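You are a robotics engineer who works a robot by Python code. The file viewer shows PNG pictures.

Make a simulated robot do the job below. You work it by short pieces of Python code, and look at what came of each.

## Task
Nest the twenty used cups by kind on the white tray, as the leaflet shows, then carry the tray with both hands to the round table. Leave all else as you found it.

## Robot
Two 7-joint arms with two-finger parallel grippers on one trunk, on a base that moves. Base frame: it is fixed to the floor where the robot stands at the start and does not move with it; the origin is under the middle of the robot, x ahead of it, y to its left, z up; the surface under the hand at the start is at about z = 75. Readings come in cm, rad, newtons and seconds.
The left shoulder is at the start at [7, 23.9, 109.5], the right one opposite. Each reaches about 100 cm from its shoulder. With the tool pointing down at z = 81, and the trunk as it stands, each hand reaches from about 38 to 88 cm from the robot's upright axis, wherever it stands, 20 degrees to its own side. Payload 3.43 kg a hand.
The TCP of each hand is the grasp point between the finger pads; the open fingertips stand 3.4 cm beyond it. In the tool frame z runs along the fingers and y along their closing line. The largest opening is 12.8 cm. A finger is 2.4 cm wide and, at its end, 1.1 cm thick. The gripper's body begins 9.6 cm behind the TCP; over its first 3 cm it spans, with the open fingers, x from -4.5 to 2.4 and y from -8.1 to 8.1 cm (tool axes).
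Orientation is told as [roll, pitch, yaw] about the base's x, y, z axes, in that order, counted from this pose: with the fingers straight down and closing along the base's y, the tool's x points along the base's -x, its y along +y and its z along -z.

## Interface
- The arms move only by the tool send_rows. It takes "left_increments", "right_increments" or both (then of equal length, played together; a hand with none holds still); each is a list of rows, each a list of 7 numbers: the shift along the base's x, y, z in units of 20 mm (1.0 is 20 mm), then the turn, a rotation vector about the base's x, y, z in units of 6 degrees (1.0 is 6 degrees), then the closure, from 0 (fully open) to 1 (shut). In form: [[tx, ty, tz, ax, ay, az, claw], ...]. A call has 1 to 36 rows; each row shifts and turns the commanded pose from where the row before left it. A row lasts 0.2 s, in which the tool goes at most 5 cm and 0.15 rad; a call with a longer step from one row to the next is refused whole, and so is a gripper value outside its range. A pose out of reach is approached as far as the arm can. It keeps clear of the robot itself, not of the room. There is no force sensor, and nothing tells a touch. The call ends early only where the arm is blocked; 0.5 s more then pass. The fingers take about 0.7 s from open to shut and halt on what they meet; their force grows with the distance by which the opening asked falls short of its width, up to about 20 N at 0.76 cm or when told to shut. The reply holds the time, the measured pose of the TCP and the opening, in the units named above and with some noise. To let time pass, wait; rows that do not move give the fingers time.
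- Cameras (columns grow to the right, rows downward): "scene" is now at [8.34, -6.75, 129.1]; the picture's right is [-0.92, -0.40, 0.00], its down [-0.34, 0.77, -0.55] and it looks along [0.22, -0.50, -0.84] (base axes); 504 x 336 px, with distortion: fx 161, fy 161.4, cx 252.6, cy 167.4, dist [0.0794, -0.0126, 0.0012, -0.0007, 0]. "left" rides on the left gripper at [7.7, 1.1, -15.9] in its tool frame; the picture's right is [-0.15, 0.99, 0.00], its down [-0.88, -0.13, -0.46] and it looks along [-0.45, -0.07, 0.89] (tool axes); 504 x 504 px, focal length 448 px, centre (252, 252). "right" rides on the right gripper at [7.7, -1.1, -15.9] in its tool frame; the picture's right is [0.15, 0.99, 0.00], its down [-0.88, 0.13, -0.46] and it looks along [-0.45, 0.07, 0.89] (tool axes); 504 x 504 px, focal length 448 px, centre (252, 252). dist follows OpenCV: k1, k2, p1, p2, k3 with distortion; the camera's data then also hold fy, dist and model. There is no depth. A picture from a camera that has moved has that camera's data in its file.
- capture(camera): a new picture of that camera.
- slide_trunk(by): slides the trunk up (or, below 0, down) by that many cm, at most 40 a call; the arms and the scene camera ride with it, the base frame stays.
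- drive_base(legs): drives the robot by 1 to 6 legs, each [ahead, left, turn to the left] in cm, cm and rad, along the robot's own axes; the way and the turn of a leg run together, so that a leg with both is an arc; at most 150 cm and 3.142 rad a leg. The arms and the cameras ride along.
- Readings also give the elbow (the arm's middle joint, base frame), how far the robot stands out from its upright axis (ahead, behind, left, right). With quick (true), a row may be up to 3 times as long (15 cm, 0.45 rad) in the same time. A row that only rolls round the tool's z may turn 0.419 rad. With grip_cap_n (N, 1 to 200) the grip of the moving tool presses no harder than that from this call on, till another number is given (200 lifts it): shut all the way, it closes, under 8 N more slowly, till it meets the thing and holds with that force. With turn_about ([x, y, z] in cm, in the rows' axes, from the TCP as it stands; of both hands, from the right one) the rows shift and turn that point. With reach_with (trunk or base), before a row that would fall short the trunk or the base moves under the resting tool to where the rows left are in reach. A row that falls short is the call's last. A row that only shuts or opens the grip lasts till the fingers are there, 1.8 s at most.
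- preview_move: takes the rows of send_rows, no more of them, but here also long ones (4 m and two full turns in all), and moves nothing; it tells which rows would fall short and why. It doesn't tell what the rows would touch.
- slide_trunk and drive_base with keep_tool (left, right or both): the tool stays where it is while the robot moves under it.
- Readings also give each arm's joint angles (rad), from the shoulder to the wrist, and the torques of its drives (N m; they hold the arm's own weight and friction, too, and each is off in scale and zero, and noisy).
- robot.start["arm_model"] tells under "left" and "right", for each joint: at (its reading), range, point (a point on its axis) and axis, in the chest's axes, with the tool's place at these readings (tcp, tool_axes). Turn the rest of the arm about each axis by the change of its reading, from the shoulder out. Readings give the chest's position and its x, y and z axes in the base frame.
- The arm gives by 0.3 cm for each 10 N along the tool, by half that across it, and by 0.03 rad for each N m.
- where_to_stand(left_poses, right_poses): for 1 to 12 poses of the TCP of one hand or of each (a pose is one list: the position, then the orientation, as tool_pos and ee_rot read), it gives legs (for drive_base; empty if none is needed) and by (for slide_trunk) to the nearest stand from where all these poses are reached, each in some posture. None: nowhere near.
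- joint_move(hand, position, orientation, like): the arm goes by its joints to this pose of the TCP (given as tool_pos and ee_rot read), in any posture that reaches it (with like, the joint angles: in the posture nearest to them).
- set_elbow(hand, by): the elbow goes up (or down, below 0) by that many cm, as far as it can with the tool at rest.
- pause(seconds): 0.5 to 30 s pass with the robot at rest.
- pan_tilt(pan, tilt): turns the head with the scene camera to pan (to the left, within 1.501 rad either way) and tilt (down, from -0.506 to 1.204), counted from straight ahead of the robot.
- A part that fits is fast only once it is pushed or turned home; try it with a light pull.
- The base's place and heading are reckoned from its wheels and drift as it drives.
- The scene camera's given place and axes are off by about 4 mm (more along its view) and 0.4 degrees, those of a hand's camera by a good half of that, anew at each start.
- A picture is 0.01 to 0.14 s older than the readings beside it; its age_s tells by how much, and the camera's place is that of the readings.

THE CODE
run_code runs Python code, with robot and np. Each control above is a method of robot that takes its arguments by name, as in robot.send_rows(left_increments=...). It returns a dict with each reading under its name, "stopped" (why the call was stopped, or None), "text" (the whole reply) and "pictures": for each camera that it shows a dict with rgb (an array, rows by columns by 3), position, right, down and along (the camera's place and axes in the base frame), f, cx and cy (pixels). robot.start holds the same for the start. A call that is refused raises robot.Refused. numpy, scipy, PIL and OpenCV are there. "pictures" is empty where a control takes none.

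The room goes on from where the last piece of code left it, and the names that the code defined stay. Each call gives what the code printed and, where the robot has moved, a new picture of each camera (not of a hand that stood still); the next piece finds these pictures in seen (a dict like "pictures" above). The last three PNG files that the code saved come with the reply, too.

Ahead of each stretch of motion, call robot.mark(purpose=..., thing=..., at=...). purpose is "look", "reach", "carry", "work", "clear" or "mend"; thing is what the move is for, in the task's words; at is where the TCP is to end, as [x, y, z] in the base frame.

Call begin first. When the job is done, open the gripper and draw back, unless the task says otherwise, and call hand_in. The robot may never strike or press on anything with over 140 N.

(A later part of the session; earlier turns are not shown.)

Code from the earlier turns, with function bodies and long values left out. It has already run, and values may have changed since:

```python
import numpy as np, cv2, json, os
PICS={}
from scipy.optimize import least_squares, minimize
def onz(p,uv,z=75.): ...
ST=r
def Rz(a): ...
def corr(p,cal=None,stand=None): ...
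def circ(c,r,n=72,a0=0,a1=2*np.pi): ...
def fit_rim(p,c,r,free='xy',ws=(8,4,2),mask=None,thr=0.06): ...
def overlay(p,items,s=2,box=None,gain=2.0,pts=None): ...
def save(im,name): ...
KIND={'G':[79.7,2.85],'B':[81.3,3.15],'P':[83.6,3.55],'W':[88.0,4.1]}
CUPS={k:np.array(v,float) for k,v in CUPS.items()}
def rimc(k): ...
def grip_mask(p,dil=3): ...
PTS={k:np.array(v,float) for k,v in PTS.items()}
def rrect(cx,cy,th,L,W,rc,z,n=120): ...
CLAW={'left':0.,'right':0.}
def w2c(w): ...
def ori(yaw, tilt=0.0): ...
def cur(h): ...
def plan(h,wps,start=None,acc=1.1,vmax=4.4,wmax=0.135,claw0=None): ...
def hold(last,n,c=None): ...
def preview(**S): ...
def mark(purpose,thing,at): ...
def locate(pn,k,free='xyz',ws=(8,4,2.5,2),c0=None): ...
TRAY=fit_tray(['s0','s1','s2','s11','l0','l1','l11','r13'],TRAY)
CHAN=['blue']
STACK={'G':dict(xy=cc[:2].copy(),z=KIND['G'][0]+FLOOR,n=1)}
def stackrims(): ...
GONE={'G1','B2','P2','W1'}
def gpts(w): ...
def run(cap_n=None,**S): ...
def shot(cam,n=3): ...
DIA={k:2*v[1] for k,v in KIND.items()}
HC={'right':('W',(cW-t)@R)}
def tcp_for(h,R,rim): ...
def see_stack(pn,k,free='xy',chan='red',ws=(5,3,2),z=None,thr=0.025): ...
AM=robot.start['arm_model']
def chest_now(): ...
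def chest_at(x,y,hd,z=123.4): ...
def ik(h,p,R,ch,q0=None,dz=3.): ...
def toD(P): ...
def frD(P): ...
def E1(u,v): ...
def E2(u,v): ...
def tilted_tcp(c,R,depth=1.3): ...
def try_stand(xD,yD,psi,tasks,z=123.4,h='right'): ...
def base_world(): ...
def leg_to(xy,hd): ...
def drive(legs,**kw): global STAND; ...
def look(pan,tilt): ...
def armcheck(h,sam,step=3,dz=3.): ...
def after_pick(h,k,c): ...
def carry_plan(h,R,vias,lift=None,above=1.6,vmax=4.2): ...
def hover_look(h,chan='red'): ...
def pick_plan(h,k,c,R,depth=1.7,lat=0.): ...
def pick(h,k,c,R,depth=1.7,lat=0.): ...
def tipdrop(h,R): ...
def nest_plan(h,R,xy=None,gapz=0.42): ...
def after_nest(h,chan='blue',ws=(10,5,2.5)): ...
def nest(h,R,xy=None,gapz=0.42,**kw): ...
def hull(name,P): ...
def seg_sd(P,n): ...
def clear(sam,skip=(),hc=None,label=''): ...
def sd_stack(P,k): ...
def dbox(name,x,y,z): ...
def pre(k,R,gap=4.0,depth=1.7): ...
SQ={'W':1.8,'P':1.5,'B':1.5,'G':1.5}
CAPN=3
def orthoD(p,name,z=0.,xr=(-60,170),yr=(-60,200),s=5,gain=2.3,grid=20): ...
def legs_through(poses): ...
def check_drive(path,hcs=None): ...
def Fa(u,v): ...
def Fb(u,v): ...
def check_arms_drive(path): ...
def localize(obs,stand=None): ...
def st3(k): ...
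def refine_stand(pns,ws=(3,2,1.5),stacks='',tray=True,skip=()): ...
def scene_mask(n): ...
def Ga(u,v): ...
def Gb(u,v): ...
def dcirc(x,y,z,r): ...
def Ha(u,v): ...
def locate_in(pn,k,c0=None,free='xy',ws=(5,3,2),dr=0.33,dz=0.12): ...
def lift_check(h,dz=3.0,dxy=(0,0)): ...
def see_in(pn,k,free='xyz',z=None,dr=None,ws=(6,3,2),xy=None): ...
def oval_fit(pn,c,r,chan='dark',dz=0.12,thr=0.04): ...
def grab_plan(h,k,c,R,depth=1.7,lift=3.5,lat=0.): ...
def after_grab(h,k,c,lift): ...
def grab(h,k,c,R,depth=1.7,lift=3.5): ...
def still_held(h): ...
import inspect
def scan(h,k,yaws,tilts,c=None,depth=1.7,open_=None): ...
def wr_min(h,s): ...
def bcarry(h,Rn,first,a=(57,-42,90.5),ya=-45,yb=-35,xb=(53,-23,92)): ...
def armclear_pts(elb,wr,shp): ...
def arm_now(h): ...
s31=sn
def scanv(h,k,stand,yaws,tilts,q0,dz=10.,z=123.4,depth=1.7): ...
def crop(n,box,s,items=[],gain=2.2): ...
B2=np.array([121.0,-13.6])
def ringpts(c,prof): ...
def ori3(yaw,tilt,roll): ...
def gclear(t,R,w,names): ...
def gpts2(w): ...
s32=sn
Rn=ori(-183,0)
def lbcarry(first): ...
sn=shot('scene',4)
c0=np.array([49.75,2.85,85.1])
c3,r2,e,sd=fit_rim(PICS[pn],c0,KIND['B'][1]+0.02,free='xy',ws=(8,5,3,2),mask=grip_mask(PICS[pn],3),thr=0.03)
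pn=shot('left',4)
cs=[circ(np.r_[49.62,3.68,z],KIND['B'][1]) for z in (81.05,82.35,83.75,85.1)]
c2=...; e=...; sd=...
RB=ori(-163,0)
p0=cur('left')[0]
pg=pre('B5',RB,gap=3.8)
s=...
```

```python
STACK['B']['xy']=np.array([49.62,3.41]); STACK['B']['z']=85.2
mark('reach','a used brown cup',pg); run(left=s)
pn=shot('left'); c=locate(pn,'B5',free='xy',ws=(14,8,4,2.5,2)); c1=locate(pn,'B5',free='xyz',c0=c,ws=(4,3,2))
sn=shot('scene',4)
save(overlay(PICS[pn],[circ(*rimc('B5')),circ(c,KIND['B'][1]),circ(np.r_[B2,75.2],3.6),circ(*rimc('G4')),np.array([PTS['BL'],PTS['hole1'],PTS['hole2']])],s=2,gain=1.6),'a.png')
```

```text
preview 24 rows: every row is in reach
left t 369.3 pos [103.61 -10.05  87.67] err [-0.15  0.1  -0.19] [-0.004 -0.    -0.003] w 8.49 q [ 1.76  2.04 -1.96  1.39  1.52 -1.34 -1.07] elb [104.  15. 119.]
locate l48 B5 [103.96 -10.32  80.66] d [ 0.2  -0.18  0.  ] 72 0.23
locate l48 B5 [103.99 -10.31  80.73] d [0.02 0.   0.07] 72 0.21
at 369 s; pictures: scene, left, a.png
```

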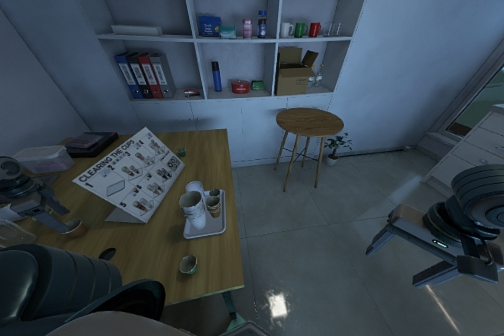

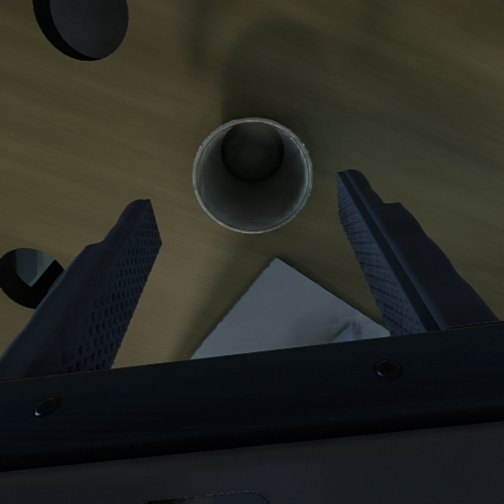

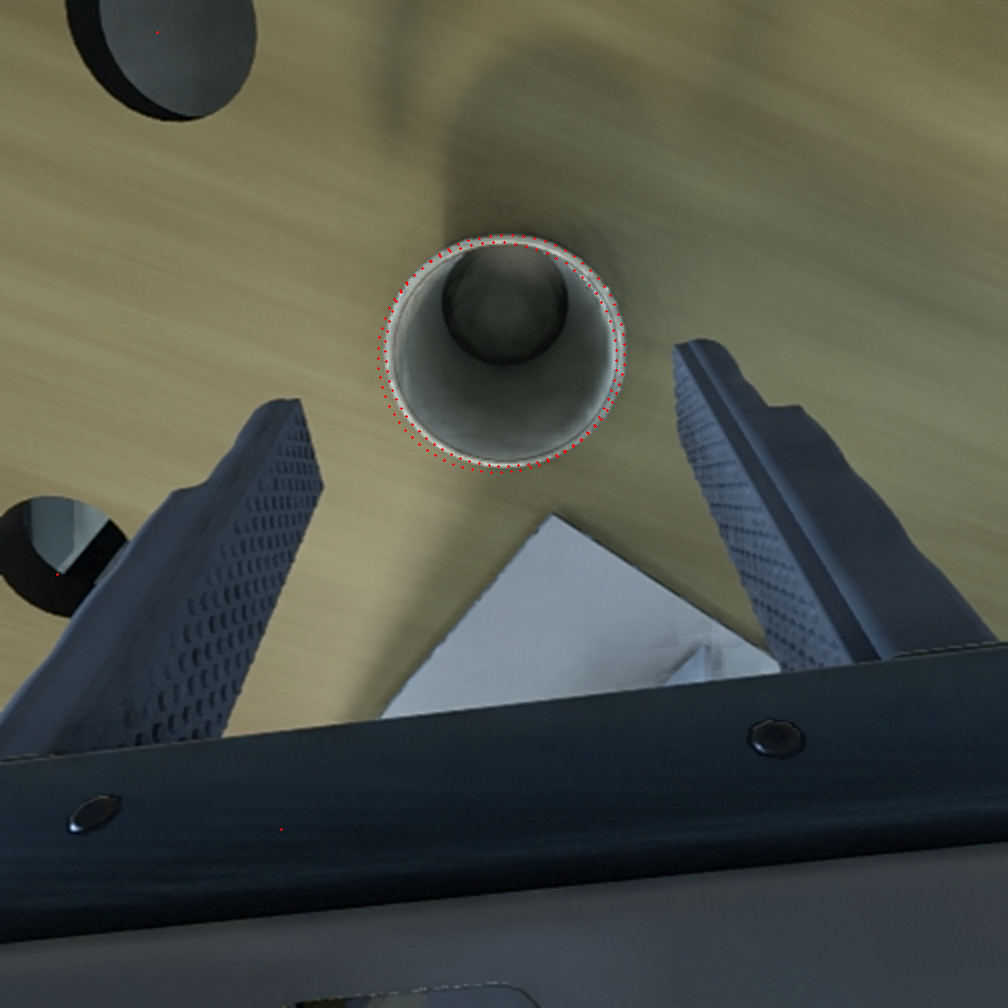

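```python
CUPS['B5']=c[:2].copy()
pn=grab('left','B5',c,RB,depth=1.6)
p1=cur('left')[0]
s=lbcarry([dict(p=p1+[0,2,6],r=4,R=RB),dict(p=[101,2.5,97],r=6),dict(p=[84,5,102],r=10)])
print(len(s),wr_min('left',s)); assert clear(s,hc=HC['left'],label='carry')>1.0; armcheck('left',s,step=2,dz=8)
mark('carry','a brown cup to its stack',s[-1][0]); run(left=s); still_held('left')
pn,c2=hover_look('left',chan='red'); cW=see_stack(pn,'W',chan='blue',ws=(10,7,4,2)); cG=see_stack(pn,'G',chan='blue',ws=(10,7,4,2))
```

```text
clearance pick [('B5', 0.7), ('desk', 3.9), ('bottle2', 4.5), ('leaflet', 5.6), ('bin', 9.8)]
preview 13 rows: every row is in reach
left t 373.9 pos [104.2  -10.31  86.11] err [0.24 0.01 0.15] [ 0.005  0.002 -0.   ] w 5.54 q [ 1.76  2.02 -2.    1.34  1.55 -1.31 -1.09] elb [103.  15. 119.]
held l49 B [-0.22 -0.05  2.09  2.97] 53 0.25
from pre-grasp [-0.23 -0.05  1.95]
width 5.54 asked 4.85
25 (np.float64(36.8), np.float64(63.9))
clearance carry [('sW', 1.4), ('sB', 1.4), ('sP', 2.6), ('desk', 3.8), ('leaflet', 5.7)]
arm left ik err 0.0 arm clearance 9.2 qmin [ 0.43  1.13 -2.47  1.36  1.52 -1.53 -1.08] qmax [ 2.5   2.29 -0.53  2.33  1.75 -1.31  0.12]
preview 25 rows: every row is in reach
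left t 379.4 pos [49.42  3.19 94.26] err [ 0.08 -0.06 -0.09] [-0.002  0.004  0.004] w 5.54 q [ 1.42  1.25 -1.55  2.15  1.46 -1.49  0.12] elb [ 77.  -3. 121.]
stack l50 B [49.76  3.38 85.2 ] d [ 0.14 -0.03  0.  ] 18 0.46
stack l50 W [57.65  6.04 93.2 ] d [0.2  0.01 0.  ] 23 0.37
stack l50 G [47.76 -5.68 79.88] d [0.16 0.04 0.  ] 28 0.46
at 379 s; pictures: scene, left, a.png
```

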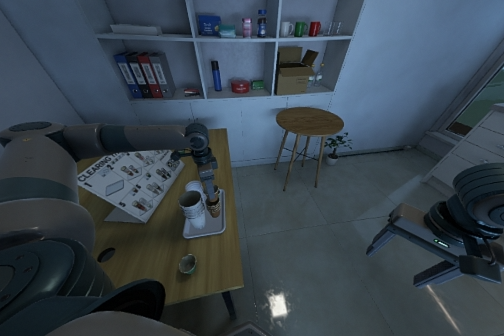

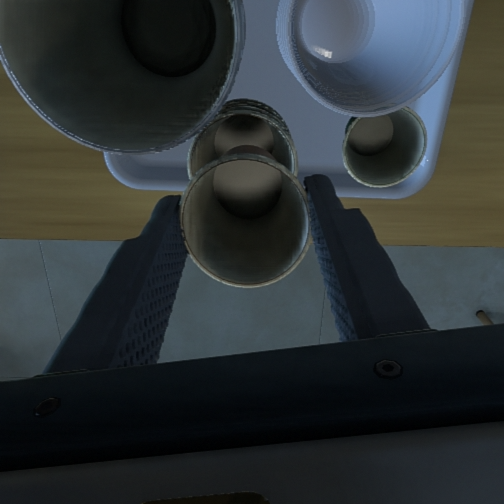

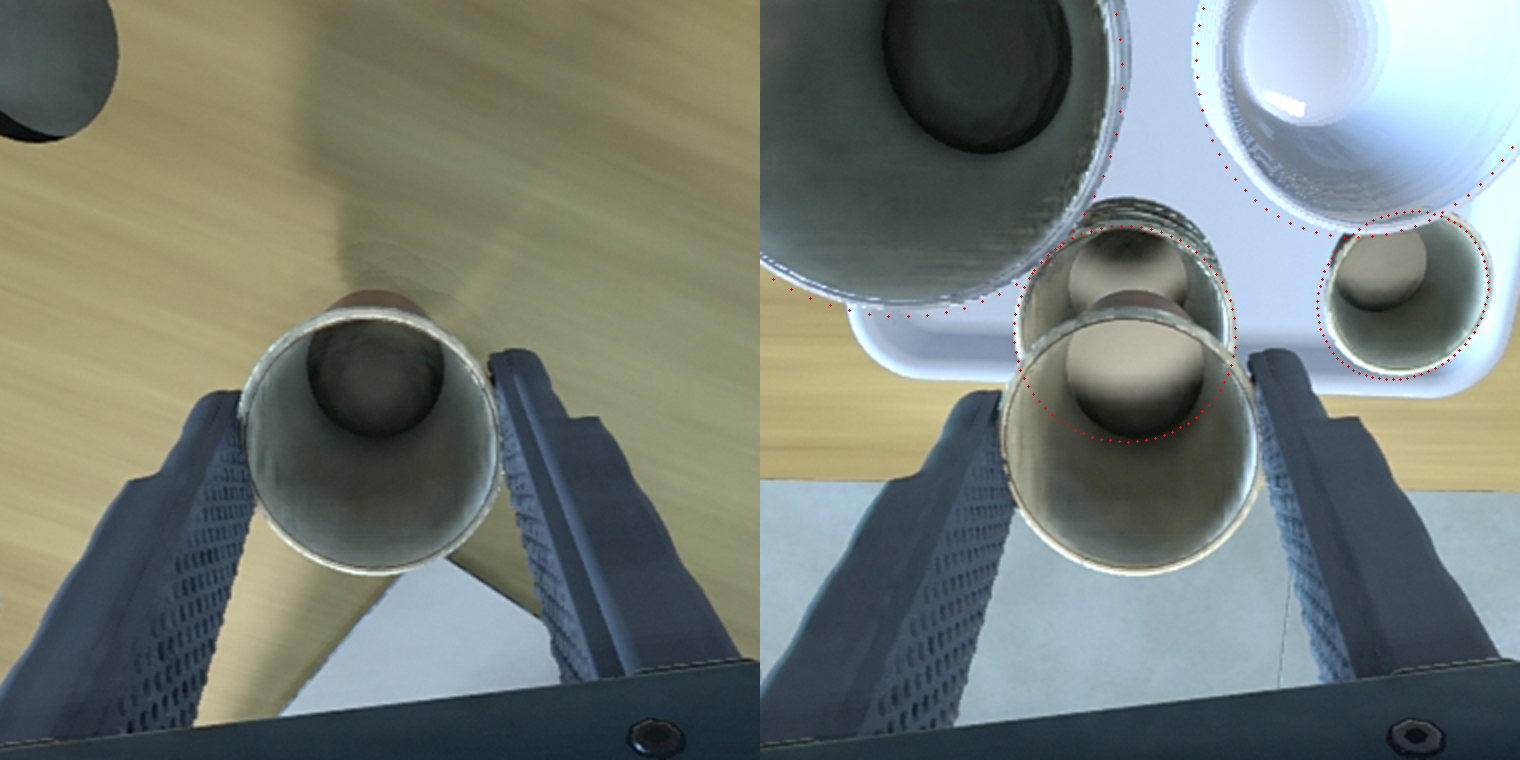

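```python
BXY=np.array([49.72,3.39])
pn,c2,im=nest('left',Rn,xy=BXY,gapz=0.8)
z0=85.2
cs=[circ(np.r_[BXY,z],KIND['B'][1]) for z in (z0,z0+1.35)]
save(np.hstack([overlay(PICS[pn],[],s=4,box=(155,100,340,300),gain=1.9),overlay(PICS[pn],cs,s=4,box=(155,100,340,300),gain=1.9)]),'a.png')
```

```text
clearance nest [('sW', 0.8), ('sP', 1.5), ('sG', 4.9), ('desk', 6.6), ('G2', 17.1)]
preview 8 rows: every row is in reach
left t 381.3 pos [49.78  3.3  89.52] err [-0.16 -0.03  0.12] [ 0.002 -0.    -0.003] w 7.53 q [ 1.38  1.24 -1.63  2.13  1.39 -1.4   0.11] elb [ 77.  -3. 120.]
stack l51 B [49.74  3.41 86.34] d [ 0.12 -0.   -0.21] 42 0.46
rise 1.14
at 381 s; pictures: scene, left, a.png
```

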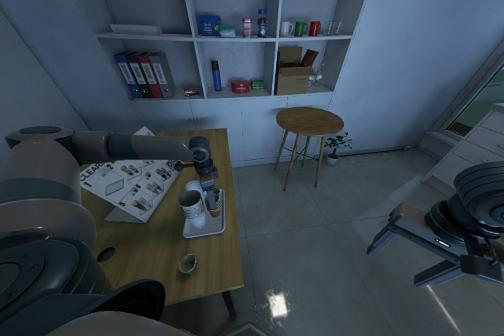

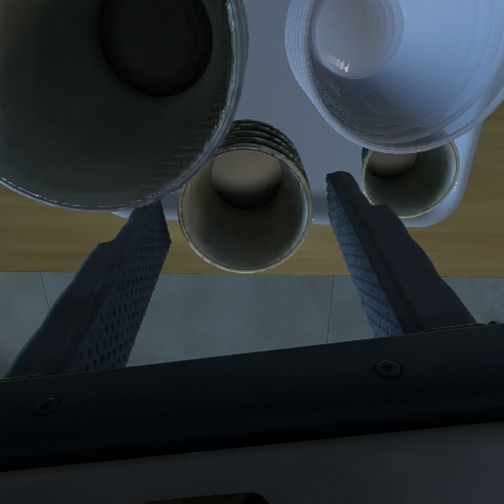

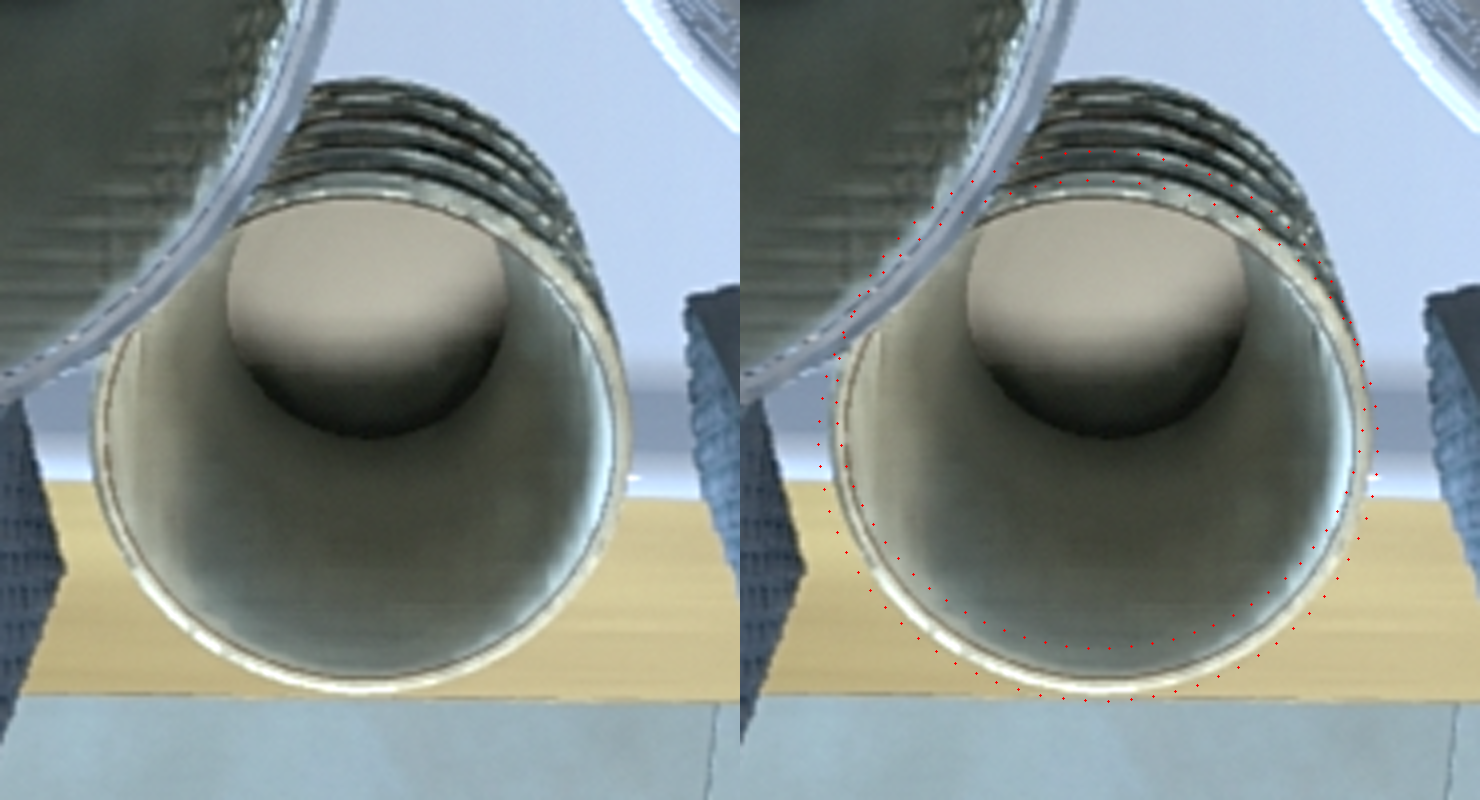

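```python
STACK['B']['xy']=np.array([49.7,3.41]); STACK['B']['z']=86.4
ch=chest_now(); sh=ch[0]+ch[1]@np.array(AM['left']['point'][1]); print(sh)
c=rimc('G4')[0]; q0=[1.33,1.4,-1.77,0.74,1.85,-0.9,1.3]
def armcl(h,t,R,q0,dz):
    q,e,pts=ik(h,t,R,chest_now(),np.array(q0),dz)
    P=np.vstack([np.linspace(pts[3],pts[5],16),np.linspace(pts[1],pts[3],8)])
    return round(float(min((seg_sd(P,n)-np.r_[np.linspace(7,5.5,16),[7.5]*8]).min() for n in ('leaflet','bottle2','bin','displaylegs'))),1),q,pts
for yaw,tl,ro in [(-5,33,0),(-10,33,0),(-15,33,0),(-10,36,0),(-12,33,3),(-15,33,5),(-20,33,8),(-20,30,8),(-25,32,12),(-18,36,5)]:
    R=ori3(yaw,tl,ro); t=tilted_tcp(c,R,1.7); wr=np.linalg.norm(t-R[:,2]*23.6-sh)
    g=gclear(t,R,7.1,('bottle2','leaflet','desk')); g2=gclear(t+[0,0,5],R,7.6,('bottle2','leaflet')); g3=gclear(t-R[:,2]*3+[0,0,3],R,7.6,('bottle2','leaflet'))
    print(yaw,tl,ro,'wr',round(wr,1),{k:round(v,1) for k,v in g.items()},'up',{k:round(v,1) for k,v in g2.items()},'axis',{k:round(v,1) for k,v in g3.items()},'arm',[armcl('left',t,R,q0,dz)[0] for dz in (10,13,16)])
HC['left']=('G',np.array([0,0,1.7]))
for yaw in (-20,-35,-50,-65,-80,-95):
    R=ori3(yaw,33,4); pl=tcp_for('left',R,np.r_[STACK['G']['xy'],STACK['G']['z']+tipdrop('left',R)+0.5])
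    a,q,pts=armcl('left',pl,R,[1.5,1.1,-1.8,2.0,1.0,-1.3,2.0],12)
    print(yaw,round(tipdrop('left',R),2),np.round(q,2),end=' '); clear([(pl+[0,0,z],R,w2c(7.0)) for z in (0,2,4,6)],skip=('sG','desk'))
HC['left']=None
```

```text
[ 69.0030723   41.73009106 123.003802  ]
-5 33 0 wr 75.8 {'bottle2': 1.4, 'leaflet': 5.1, 'desk': 2.2} up {'bottle2': 1.2, 'leaflet': 6.1} axis {'bottle2': 1.8, 'leaflet': 4.8} arm [2.3, 2.2, 2.0]
-10 33 0 wr 74.8 {'bottle2': 1.4, 'leaflet': 4.8, 'desk': 2.2} up {'bottle2': 1.2, 'leaflet': 5.9} axis {'bottle2': 1.6, 'leaflet': 4.4} arm [3.4, 3.4, 3.2]
-15 33 0 wr 74.0 {'bottle2': 1.0, 'leaflet': 4.7, 'desk': 2.2} up {'bottle2': 1.0, 'leaflet': 5.8} axis {'bottle2': 1.6, 'leaflet': 4.3} arm [4.1, 4.1, 4.0]
-10 36 0 wr 74.4 {'bottle2': 1.4, 'leaflet': 4.0, 'desk': 2.2} up {'bottle2': 1.2, 'leaflet': 5.1} axis {'bottle2': 1.6, 'leaflet': 3.5} arm [2.7, 2.6, 2.5]
-12 33 3 wr 75.3 {'bottle2': 1.4, 'leaflet': 5.0, 'desk': 1.9} up {'bottle2': 1.2, 'leaflet': 6.0} axis {'bottle2': 1.7, 'leaflet': 4.6} arm [2.8, 2.8, 2.6]
-15 33 5 wr 75.3 {'bottle2': 1.4, 'leaflet': 5.0, 'desk': 1.8} up {'bottle2': 1.2, 'leaflet': 6.0} axis {'bottle2': 1.7, 'leaflet': 4.6} arm [2.8, 2.7, 2.6]
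-20 33 8 wr 75.1 {'bottle2': 1.5, 'leaflet': 5.0, 'desk': 1.6} up {'bottle2': 1.3, 'leaflet': 6.1} axis {'bottle2': 1.8, 'leaflet': 4.6} arm [2.8, 2.7, 2.6]
-20 30 8 wr 75.8 {'bottle2': 1.5, 'leaflet': 5.9, 'desk': 1.6} up {'bottle2': 1.3, 'leaflet': 7.0} axis {'bottle2': 1.8, 'leaflet': 5.7} arm [3.1, 3.0, 2.8]
-25 32 12 wr 75.3 {'bottle2': 1.5, 'leaflet': 5.3, 'desk': 1.3} up {'bottle2': 1.2, 'leaflet': 6.3} axis {'bottle2': 1.8, 'leaflet': 4.9} arm [2.5, 2.4, 2.3]
-18 36 5 wr 74.1 {'bottle2': 1.4, 'leaflet': 4.1, 'desk': 1.8} up {'bottle2': 1.2, 'leaflet': 5.1} axis {'bottle2': 1.7, 'leaflet': 3.5} arm [2.7, 2.7, 2.6]
-20 2.07 [ 1.36  0.82 -1.77  1.55  1.31 -1.79  2.82] clearance  [('sB', 1.0), ('sP', 1.4), ('sW', 6.0), ('leaflet', 24.8), ('G2', 24.9)]
-35 2.07 [ 1.35  0.85 -1.78  1.68  1.18 -1.77  2.68] clearance  [('sP', 0.4), ('sB', 0.5), ('sW', 4.8), ('G2', 24.6), ('leaflet', 25.2)]
-50 2.07 [ 1.35  0.89 -1.79  1.81  1.05 -1.74  2.52] clearance  [('sP', 0.1), ('sB', 0.4), ('sW', 3.9), ('G2', 23.2), ('leaflet', 24.2)]
-65 2.07 [ 1.33  0.95 -1.8   1.93  0.91 -1.68  2.34] clearance  [('sP', 0.1), ('sB', 0.8), ('sW', 2.3), ('G2', 22.1), ('leaflet', 23.5)]
-80 2.07 [ 1.31  1.02 -1.8   2.03  0.77 -1.6   2.15] clearance  [('sP', -0.0), ('sW', 0.3), ('sB', 1.3), ('G2', 19.1), ('leaflet', 23.1)]
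-95 2.07 [ 1.27  1.1  -1.79  2.1   0.66 -1.48  1.93] clearance  [('sP', -0.6), ('sW', 0.3), ('sB', 2.2), ('G2', 16.6), ('leaflet', 22.9)]
at 381 s; pictures: none, as the robot has not moved
```

```python
gpts_old=gpts
def gpts(w):
    P=[gpts_old(w)]
    for sg in(1,-1):
        for z in np.arange(-15,-9.5,1.35): P.append([[x,sg*8.1,z] for x in np.linspace(-4.5,2.4,7)])
        for z in np.arange(-9,3.4,1.): P.append([[x,sg*(w/2+(1.1 if z>0 else 1.7)),z] for x in(-1.2,1.2)])
    return np.vstack(P)
def gpts2(w): return gpts(w)
RG=ori(-10,33); c=rimc('G4')[0]+[0.1,-0.1,0]; t=tilted_tcp(c,RG,1.7); pg=t-RG[:,2]*3.2+[0,-0.3,3.0]; p0=cur('left')[0]
s=plan('left',[dict(p=p0+[-0.4,0,10],r=3,R=Rn,c=CLAW['left']),dict(p=[68,3.5,101.5],r=10),dict(p=[92,2,105],r=10,R=ori(-75,8)),dict(p=[108,-12,105],r=8,R=ori(-28,25)),dict(p=[112.5,-23.5,99],r=5,R=RG),dict(p=pg,R=RG,c=w2c(7.3),v=3)],vmax=4.2)
print(pg,len(s),wr_min('left',s)); clear(s,label='to G4',skip=('sB',)); clear(s[10:],skip=('G4',)); armcheck('left',s,step=2,dz=12); r=preview(left=s)
```

```text
[114.72181275 -23.03657968  86.57713922] 35 (np.float64(36.8), np.float64(72.7))
clearance to G4 [('sP', 1.7), ('sW', 2.1), ('bottle2', 2.1), ('G4', 3.5), ('leaflet', 4.5)]
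clearance  [('bottle2', 2.1), ('leaflet', 4.5), ('sW', 4.9), ('bottle1', 6.5), ('desk', 7.9)]
arm left ik err 0.0 arm clearance 6.2 qmin [ 0.37  1.13 -2.56  0.83  1.34 -1.55  0.09] qmax [ 2.46  2.32 -0.6   2.34  1.7  -1.02  1.71]
preview 35 rows: every row is in reach
at 381 s; pictures: scene
```

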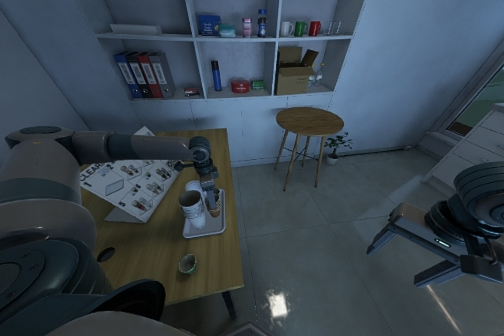

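```python
pg=pg+[-0.3,-0.9,0.2]
s=plan('left',[dict(p=p0+[-0.4,0,10.5],r=3,R=Rn,c=CLAW['left']),dict(p=[68,3.5,101.5],r=10),dict(p=[92,2,105],r=10,R=ori(-75,8)),dict(p=[108,-12,105],r=8,R=ori(-28,25)),dict(p=[112.3,-24.3,99],r=5,R=RG),dict(p=pg,R=RG,c=w2c(7.3),v=3)],vmax=4.2)
assert clear(s,label='to G4',skip=('sB',))>1.5; clear(s[10:],skip=('G4',)); armcheck('left',s,step=2,dz=12)
mark('reach','a used green cup',pg); run(left=s)
pn=shot('left',4); c=locate(pn,'G4',free='xy',ws=(14,8,4,2.5,2)); c1=locate(pn,'G4',free='xyz',c0=c,ws=(4,3,2))
pts=arm_now('left'); print(np.round(pts[[1,3,5]],1),armclear_pts(pts[3],pts[5],pts[1]))
save(overlay(PICS[pn],[circ(c,KIND['G'][1]),circ(np.r_[B2,75.2],3.6),circ(np.r_[B2,81],3.6)],s=2,gain=2.0),'a.png')
```

```text
clearance to G4 [('sP', 1.7), ('sW', 2.1), ('bottle2', 3.1), ('G4', 3.7), ('leaflet', 4.5)]
clearance  [('bottle2', 3.1), ('leaflet', 4.5), ('sW', 4.9), ('bottle1', 6.6), ('desk', 8.1)]
arm left ik err 0.0 arm clearance 6.1 qmin [ 0.36  1.12 -2.56  0.78  1.45 -1.59  0.08] qmax [ 2.46  2.32 -0.58  2.34  1.7  -1.02  1.69]
preview 35 rows: every row is in reach
left t 388.8 pos [114.37 -23.83  86.7 ] err [-0.06  0.1  -0.08] [0.007 0.    0.001] w 7.3 q [ 1.29  1.58 -2.03  0.79  1.48 -1.01  1.64] elb [ 91.   2. 121.]
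locate l52 G4 [117.54 -23.1   79.47] d [0.29 0.   0.  ] 63 0.38
locate l52 G4 [117.39 -23.07  79.64] d [-0.15  0.02  0.17] 70 0.33
[[ 69.1  41.6 123.2]
 [ 96.3   8.4 121. ]
 [102.1 -21.5 106.4]] {'leaflet': 6.3}
at 389 s; pictures: scene, left, a.png
```

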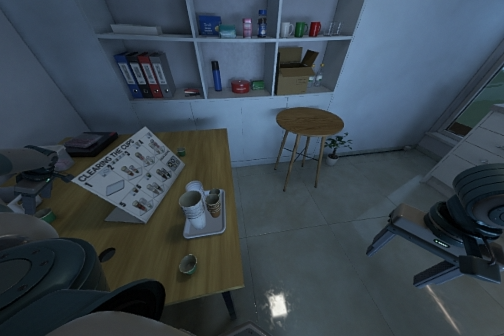

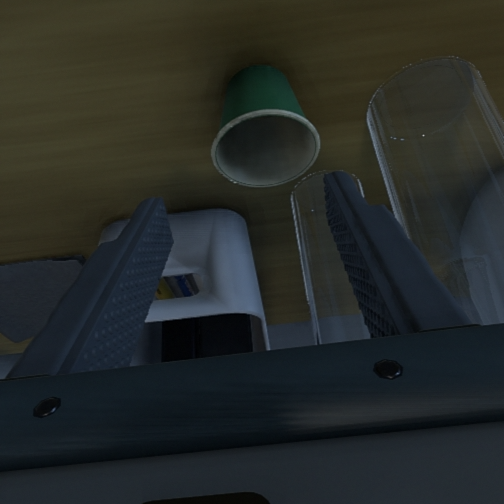

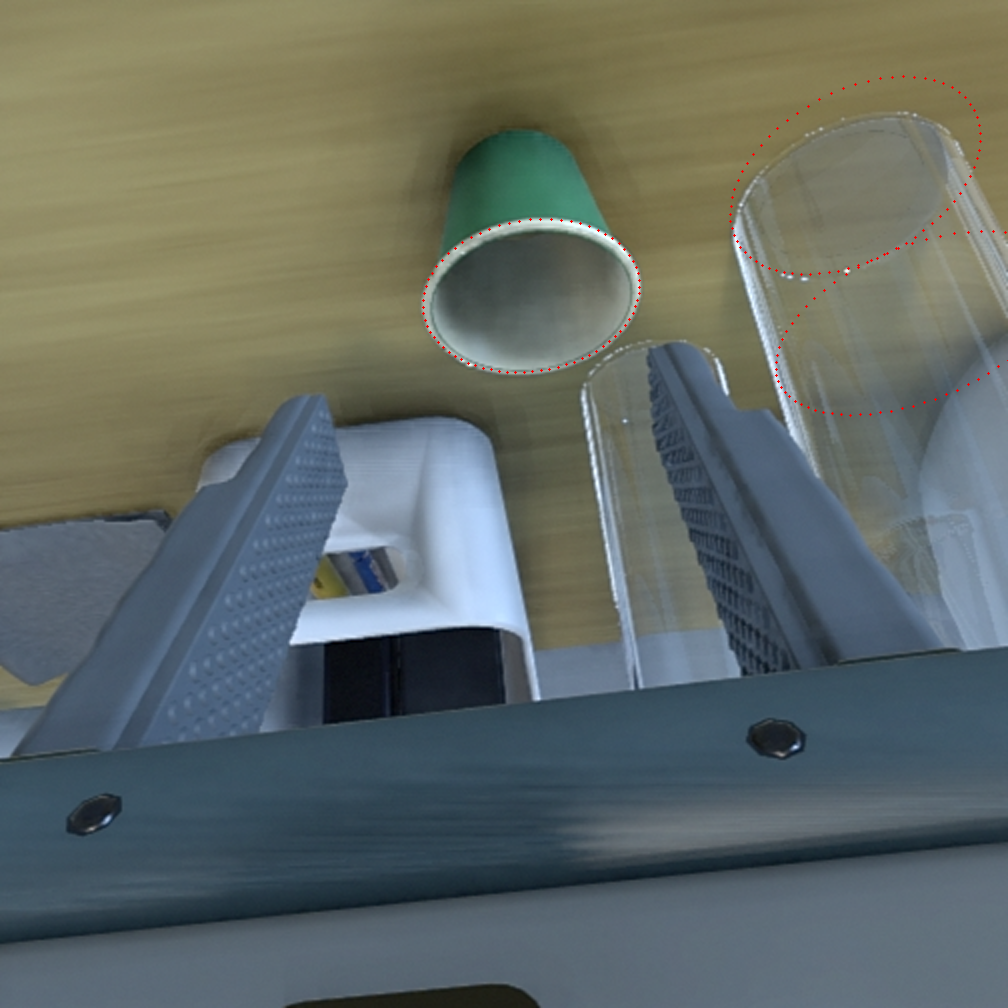

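```python
q=corr(PICS[pn]); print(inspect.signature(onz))
uv=np.array([(735,213),(760,173),(810,134),(860,116),(905,112),(940,127),(958,150)])/2
G=np.array([onz(q,u,75.4) for u in uv])[:,:2]
s_=least_squares(lambda x:np.linalg.norm(G-x[:2],axis=1)-x[2],[121.5,-13.7,3.4]); print(s_.x,np.round(s_.fun,2))
# silhouette edges
def raydist(u,cxy):
    a=onz(q,u,76.)[:2]; b=onz(q,u,86.)[:2]; d=(b-a)/np.linalg.norm(b-a); return abs(np.cross(d,cxy-a))
print([round(float(raydist(np.array(u)/2,s_.x[:2])),2) for u in [(733,235),(775,370),(812,468),(968,160),(1005,245)]])
B2=s_.x[:2].copy(); hull('bottle2',ringpts(B2,[(75.2,3.6),(88.7,3.6),(93.5,2.2),(96,2.0)]))
c=np.array([117.45,-23.08,79.56]); CUPS['G4']=c[:2].copy()
t=tilted_tcp(c,RG,1.6); p0=cur('left')[0]; cl=w2c(7.0)
s=plan('left',[dict(p=t-RG[:,2]*1.2+[0,0,2.0],r=1.2,v=2.0,R=RG,c=cl),dict(p=t,R=RG,v=1.4,c=cl)]); s=s+hold(s[-1],1)
clear(s,label='pick'); print(wr_min('left',s)); print(armcl('left',t,RG,ST['left_joint angles'],15)[0]); r=preview(left=s)
```

```text
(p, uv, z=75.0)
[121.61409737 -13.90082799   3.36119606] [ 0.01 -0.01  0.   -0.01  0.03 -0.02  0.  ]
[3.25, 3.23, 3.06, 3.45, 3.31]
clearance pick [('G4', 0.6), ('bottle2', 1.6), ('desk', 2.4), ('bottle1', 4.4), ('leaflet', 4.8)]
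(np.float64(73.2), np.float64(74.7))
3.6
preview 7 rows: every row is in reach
at 389 s; pictures: scene
```

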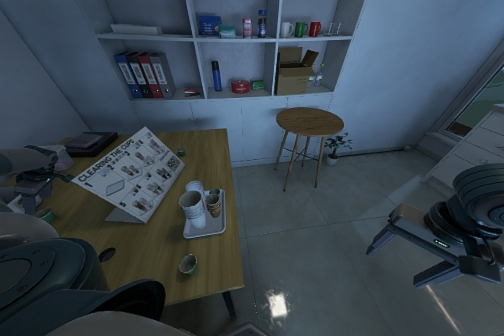

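```python
s=s+hold(s[-1],3,w2c(DIA['G']-SQ['G'])); off=np.array([-1.2,-0.4,3.8])
s=s+plan('left',[dict(p=s[-1][0]+off*[0.2,0.2,0.4],v=1.6,r=1),dict(p=s[-1][0]+off,v=1.6)],start=s[-1])
mark('reach','a used green cup',t); run(cap_n=CAPN,left=s)
pn=after_pick('left','G4',c+off); print(ST['left_width'],12.8*(1-CLAW['left'])); still_held('left')
save(overlay(PICS[pn],[circ(np.r_[B2,75.4],3.36)],s=2,gain=2.0),'a.png')
for yaw in (-5,-10,-15,-20,-25):
    R=ori(yaw,33); pl=tcp_for('left',R,np.r_[STACK['G']['xy'],STACK['G']['z']+tipdrop('left',R)+0.45])
    a,q,pts=armcl('left',pl,R,[1.5,1.1,-1.8,2.0,1.0,-1.3,2.0],12)
    print(yaw,round(tipdrop('left',R),2),np.round(q,2),end=' '); clear([(pl+[0,0,z],R,w2c(6.8)) for z in (0,2,4,6)],skip=('sG','desk'))
```

```text
preview 14 rows: every row is in reach
left t 393.4 pos [115.17 -23.27  84.81] err [-0.11  0.04 -0.06] [-0.002 -0.004  0.003] w 5.12 q [ 1.21  1.56 -2.05  0.78  1.55 -0.94  1.65] elb [ 90.   2. 121.]
held l53 G [-0.17 -0.01  1.84  2.56] 50 0.56
from pre-grasp [-0.12 -0.03  1.82]
5.12 4.260473672056238
-5 2.05 [ 1.18  0.81 -1.47  1.47  1.23 -1.94  2.99] clearance  [('sB', 1.2), ('sP', 2.7), ('sW', 6.4), ('leaflet', 24.2), ('G2', 24.9)]
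-10 2.05 [ 1.35  0.81 -1.76  1.52  1.34 -1.79  2.99] clearance  [('sB', 1.1), ('sP', 2.4), ('sW', 6.3), ('leaflet', 24.5), ('G2', 24.9)]
-15 2.05 [ 1.35  0.82 -1.77  1.56  1.3  -1.78  2.94] clearance  [('sB', 1.1), ('sP', 2.0), ('sW', 6.3), ('leaflet', 24.8), ('G2', 24.9)]
-20 2.05 [ 1.35  0.83 -1.77  1.6   1.26 -1.78  2.89] clearance  [('sB', 1.0), ('sP', 1.6), ('sW', 5.9), ('G2', 25.0), ('leaflet', 25.1)]
-25 2.05 [ 1.35  0.84 -1.77  1.65  1.21 -1.77  2.85] clearance  [('sB', 0.9), ('sP', 1.3), ('sW', 5.2), ('G2', 25.0), ('leaflet', 25.4)]
at 393 s; pictures: scene, left, a.png
```

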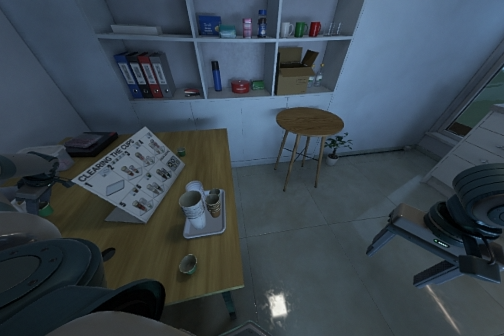

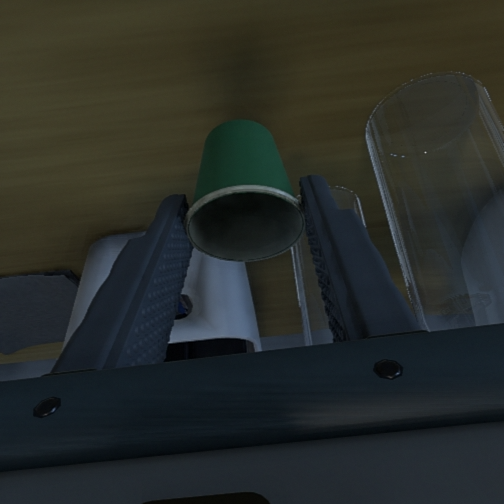

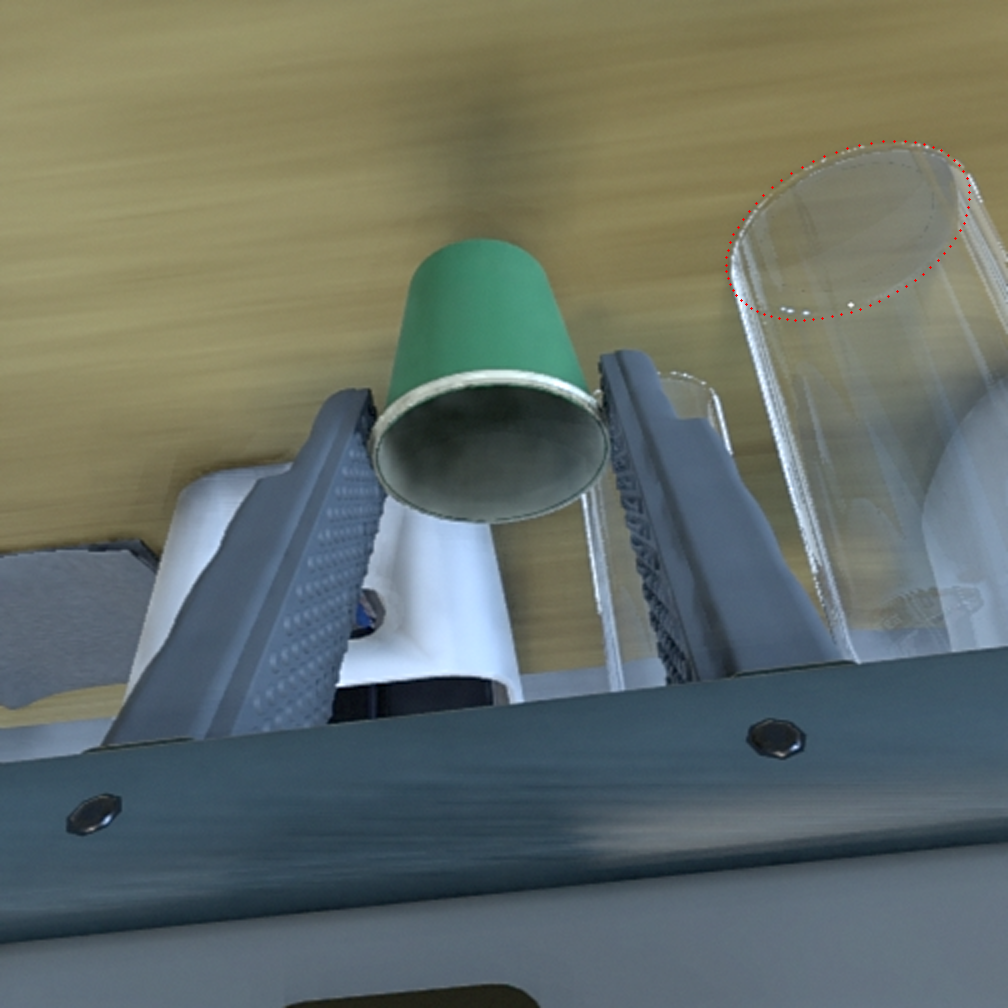

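```python
b,h0=base_world(); p1=cur('left')[0]
park=np.r_[b+Rz(h0)[:2,:2]@np.array([53,32]),103.5]; Rk=ori(np.degrees(h0)+25,33); print(park,toD(park))
s=plan('left',[dict(p=p1+[-1.5,-0.8,6],r=4,R=RG,v=3),dict(p=[112,-23.5,102],r=5,R=RG),dict(p=[106,-10,107],r=8,R=ori(-22,33)),dict(p=[90,-1,108],r=10,R=ori(-55,33)),dict(p=[66,-6,105.5],r=10),dict(p=park,R=Rk)],vmax=4.2)
print(len(s),wr_min('left',s)); clear(s,hc=HC['left'],label='out'); armcheck('left',s,step=2,dz=12); r=preview(left=s)
```

```text
[ 40.26771225   4.52570998 103.5       ] [ 38.33366377  13.13396068 103.5       ]
29 (np.float64(32.7), np.float64(73.2))
clearance out [('bottle2', 3.9), ('desk', 4.4), ('leaflet', 4.7), ('bottle1', 6.0), ('sW', 6.2)]
arm left ik err 0.0 arm clearance 5.5 qmin [-1.05  1.57 -2.01  0.79  1.04 -1.38  1.65] qmax [ 1.4   2.27  0.91  2.46  1.51 -0.97  1.96]
preview 29 rows: every row is in reach
at 393 s; pictures: scene
```

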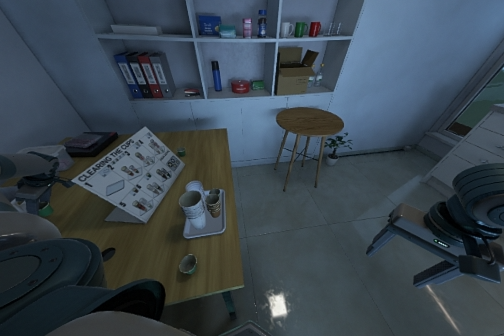

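```python
park=np.r_[b+Rz(h0)[:2,:2]@np.array([53,34.5]),103.5]
s=plan('left',[dict(p=p1+[-1.5,-0.8,6],r=4,R=RG,v=3),dict(p=[112,-23.5,102],r=5,R=RG),dict(p=[106,-10,107],r=8,R=ori(-22,33)),dict(p=[90,-2,108],r=10,R=ori(-55,33)),dict(p=[66,-6.5,105.5],r=10),dict(p=park,R=Rk)],vmax=4.2)
assert clear(s,hc=HC['left'],label='out')>2
mark('carry','a green cup toward its stack',park); run(left=s); still_held('left')
legs,path=legs_through([(21,70,-98),(3,38,-42),(2,13,-1.15)]); print(np.round(legs,2)); check_drive(path); check_arms_drive(path)
pn=shot('left'); save(overlay(PICS[pn],stackrims(),s=2,gain=1.8),'a.png')
```

```text
clearance out [('bottle2', 3.9), ('leaflet', 4.2), ('desk', 4.4), ('bottle1', 5.9), ('sW', 6.6)]
preview 29 rows: every row is in reach
left t 399.6 pos [ 42.17   2.61 103.66] err [ 0.23 -0.06  0.16] [ 0.009 -0.002  0.001] w 5.12 q [ 1.4   1.11 -1.36  2.4   0.99 -1.73  1.65] elb [ 72.  -4. 121.]
[[ 12.77 -18.77   0.48]
 [ 24.89 -29.     0.98]
 [  8.44 -24.12   0.71]]
{'leg': 3.2, 'legR': 63.3, 'armchair': 4.1, 'chair': 22.5, 'rack': 27.6, 'round': 36.5}
clearance left [('sW', 4.6), ('sP', 7.6), ('sB', 11.4), ('sG', 18.0), ('G2', 18.5)]
  elbow z 121 to vases 68 to bin 66 min y 17 to rack 70
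clearance right [('sP', 15.2), ('sB', 19.4), ('sG', 20.0), ('sW', 20.6), ('desk', 23.8)]
  elbow z 127 to vases 146 to bin 128 min y -42 to rack 26
arm left [('displaylegs', 5.7), ('leaflet', 15.9), ('desk', 36.7)]
arm right [('leaflet', 38.9), ('desk', 40.0), ('displaylegs', 52.8)]
at 400 s; pictures: scene, left, a.png
```

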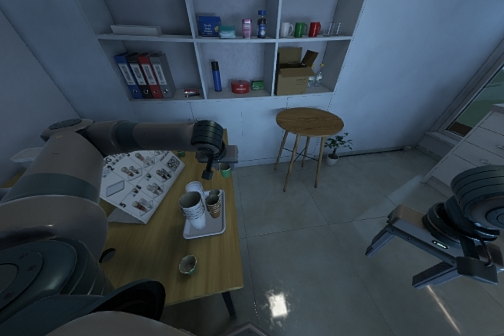

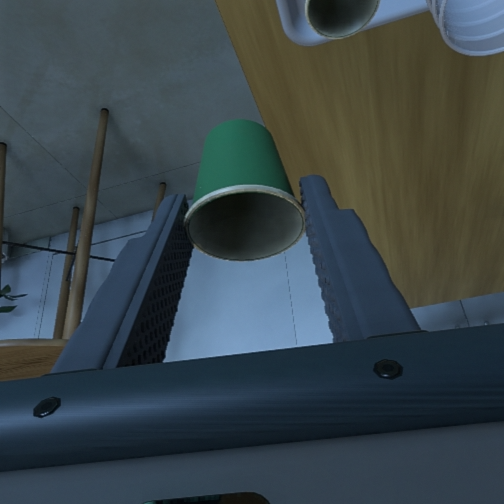

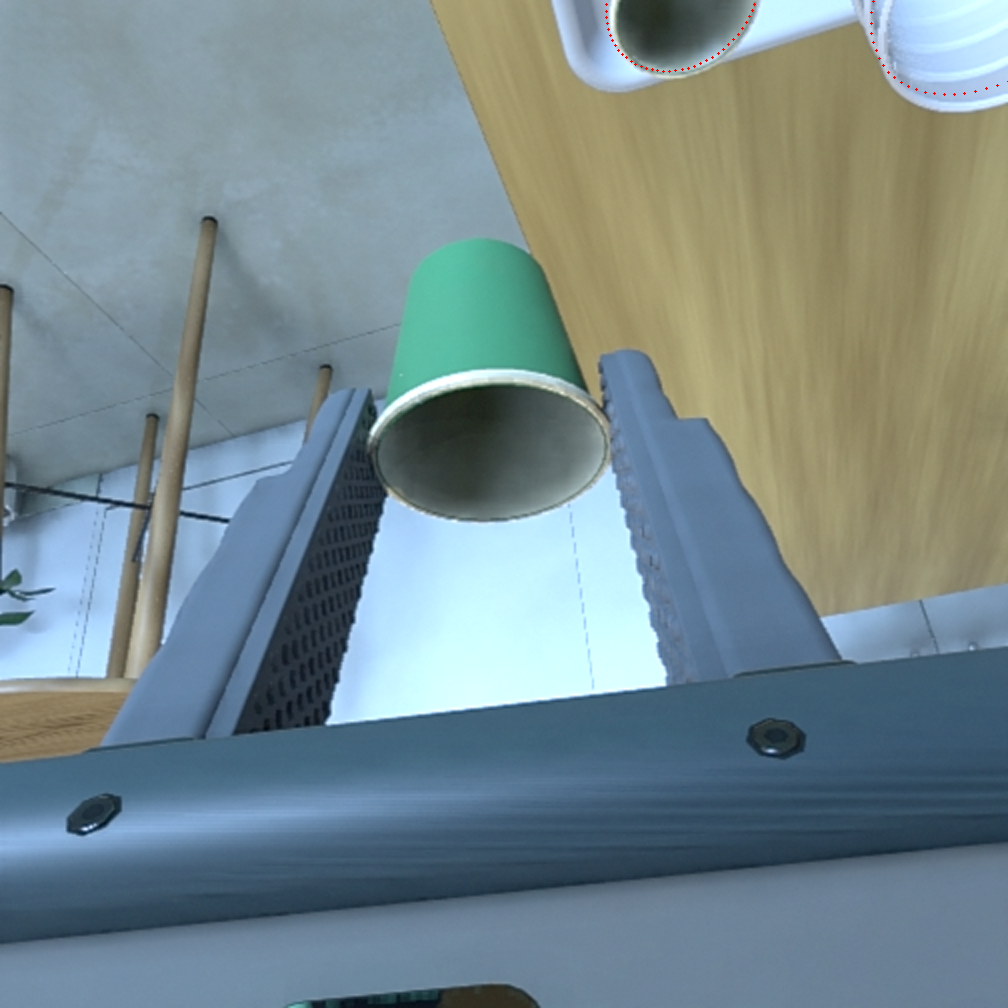

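```python
lT=pn; print(lT); q=corr(PICS[lT])
FEET=np.array([toD(onz(q,np.array(u)/2,0.)) for u in [(209,219),(5,289),(325,368),(152,416)]]); print(np.round(FEET,1),FEET.mean(0))
for poses in ([(22,71,-108),(3,42,-55),(2,13,-1.15)],[(22,71.5,-112),(3,44,-65),(2,13,-1.15)]):
    legs,path=legs_through(poses); print(np.round(legs,2)); check_drive(path); check_arms_drive(path)
sn=shot('scene',4); s35=sn
save(np.hstack([overlay(PICS[s31],[],s=5,box=(330,115,490,235),gain=1.8),overlay(PICS[sn],[],s=5,box=(255,90,375,210),gain=1.8)]),'a.png')
```

```text
l54
[[-20.6 -55.6   0. ]
 [-59.7 -56.    0. ]
 [-20.9 -94.8   0. ]
 [-59.5 -94.7   0. ]] [-40.19141317 -75.26974717   0.        ]
[[ 12.92 -17.04   0.3 ]
 [ 26.82 -23.92   0.93]
 [ 13.25 -27.04   0.94]]
{'leg': 3.2, 'legR': 63.3, 'armchair': 4.1, 'chair': 22.5, 'rack': 27.2, 'round': 36.5}
clearance left [('sW', 4.6), ('sP', 7.6), ('sB', 11.4), ('sG', 17.9), ('G2', 18.3)]
  elbow z 121 to vases 72 to bin 68 min y 17 to rack 70
clearance right [('sP', 15.4), ('sB', 19.6), ('sG', 20.0), ('sW', 20.9), ('desk', 23.8)]
  elbow z 127 to vases 146 to bin 128 min y -42 to rack 26
arm left [('displaylegs', 6.9), ('leaflet', 16.1), ('desk', 36.7)]
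arm right [('leaflet', 38.9), ('desk', 40.0), ('displaylegs', 52.7)]
[[ 13.05 -16.8    0.23]
 [ 27.77 -20.28   0.82]
 [ 16.94 -27.95   1.11]]
{'leg': 3.2, 'legR': 63.3, 'armchair': 4.1, 'chair': 22.5, 'rack': 27.1, 'round': 36.5}
clearance left [('sW', 4.6), ('sP', 7.6), ('sB', 11.6), ('sG', 17.9), ('G2', 18.3)]
  elbow z 121 to vases 75 to bin 69 min y 17 to rack 70
clearance right [('sP', 15.6), ('sB', 19.7), ('sG', 20.1), ('sW', 21.1), ('desk', 23.8)]
  elbow z 127 to vases 146 to bin 129 min y -43 to rack 26
arm left [('displaylegs', 8.9), ('leaflet', 16.2), ('desk', 36.7)]
arm right [('leaflet', 38.9), ('desk', 40.0), ('displaylegs', 52.7)]
at 400 s; pictures: a.png
```

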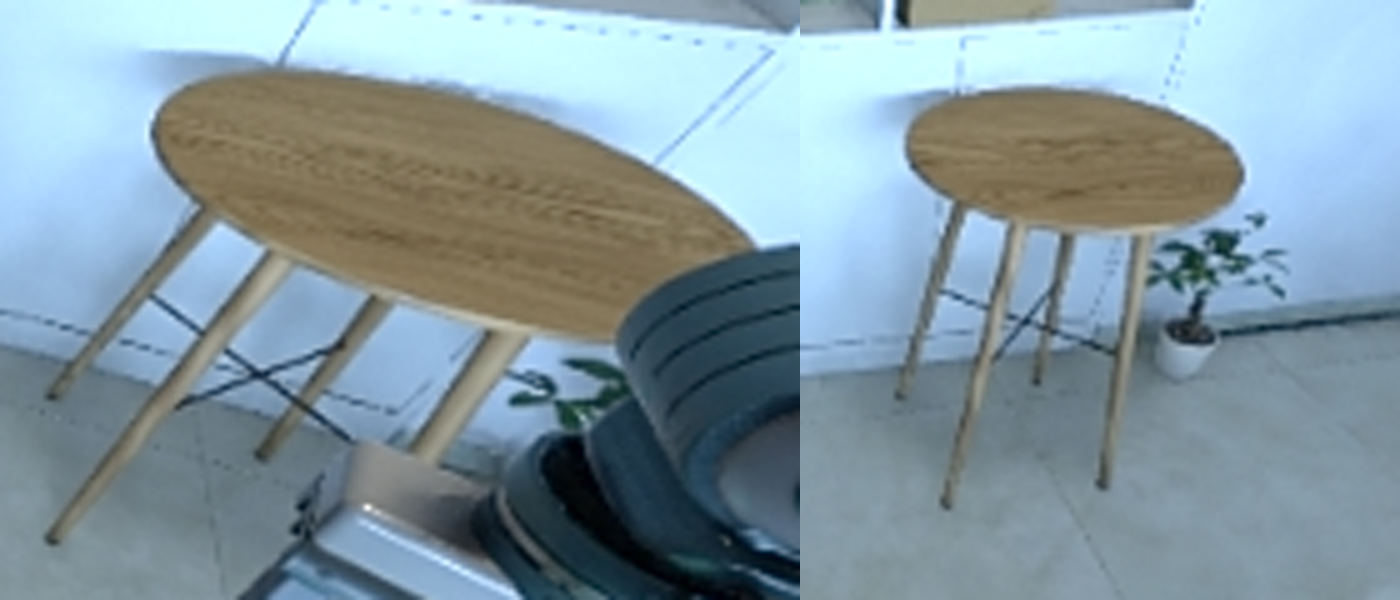

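```python
mark('carry','a green cup toward its stack',np.r_[STACK['G']['xy'],88])
r=drive(legs); still_held('left')
look(0.0,0.8)
sn=shot('scene',4); rn=shot('right'); ln=shot('left')
items=[circ(*rimc(k)) for k in CUPS if k not in GONE]+stackrims()+[rrect(*TRAY)]+[np.array([v]) for v in PTS.values()]
save(overlay(PICS[sn],items,s=3,gain=2.0),'a.png'); save(overlay(PICS[rn],items,s=2,gain=1.6),'b.png'); print(sn,rn,ln)
```

```text
t 406.1 stopped None base D [ 1.5 12.6] psi -0.2 odo [-0.09, 16.16, -0.335] stands out [57.3, 29.9, 68.1, 60.9]
s36 r61 l55
at 407 s; pictures: scene, right, left, a.png, b.png
```

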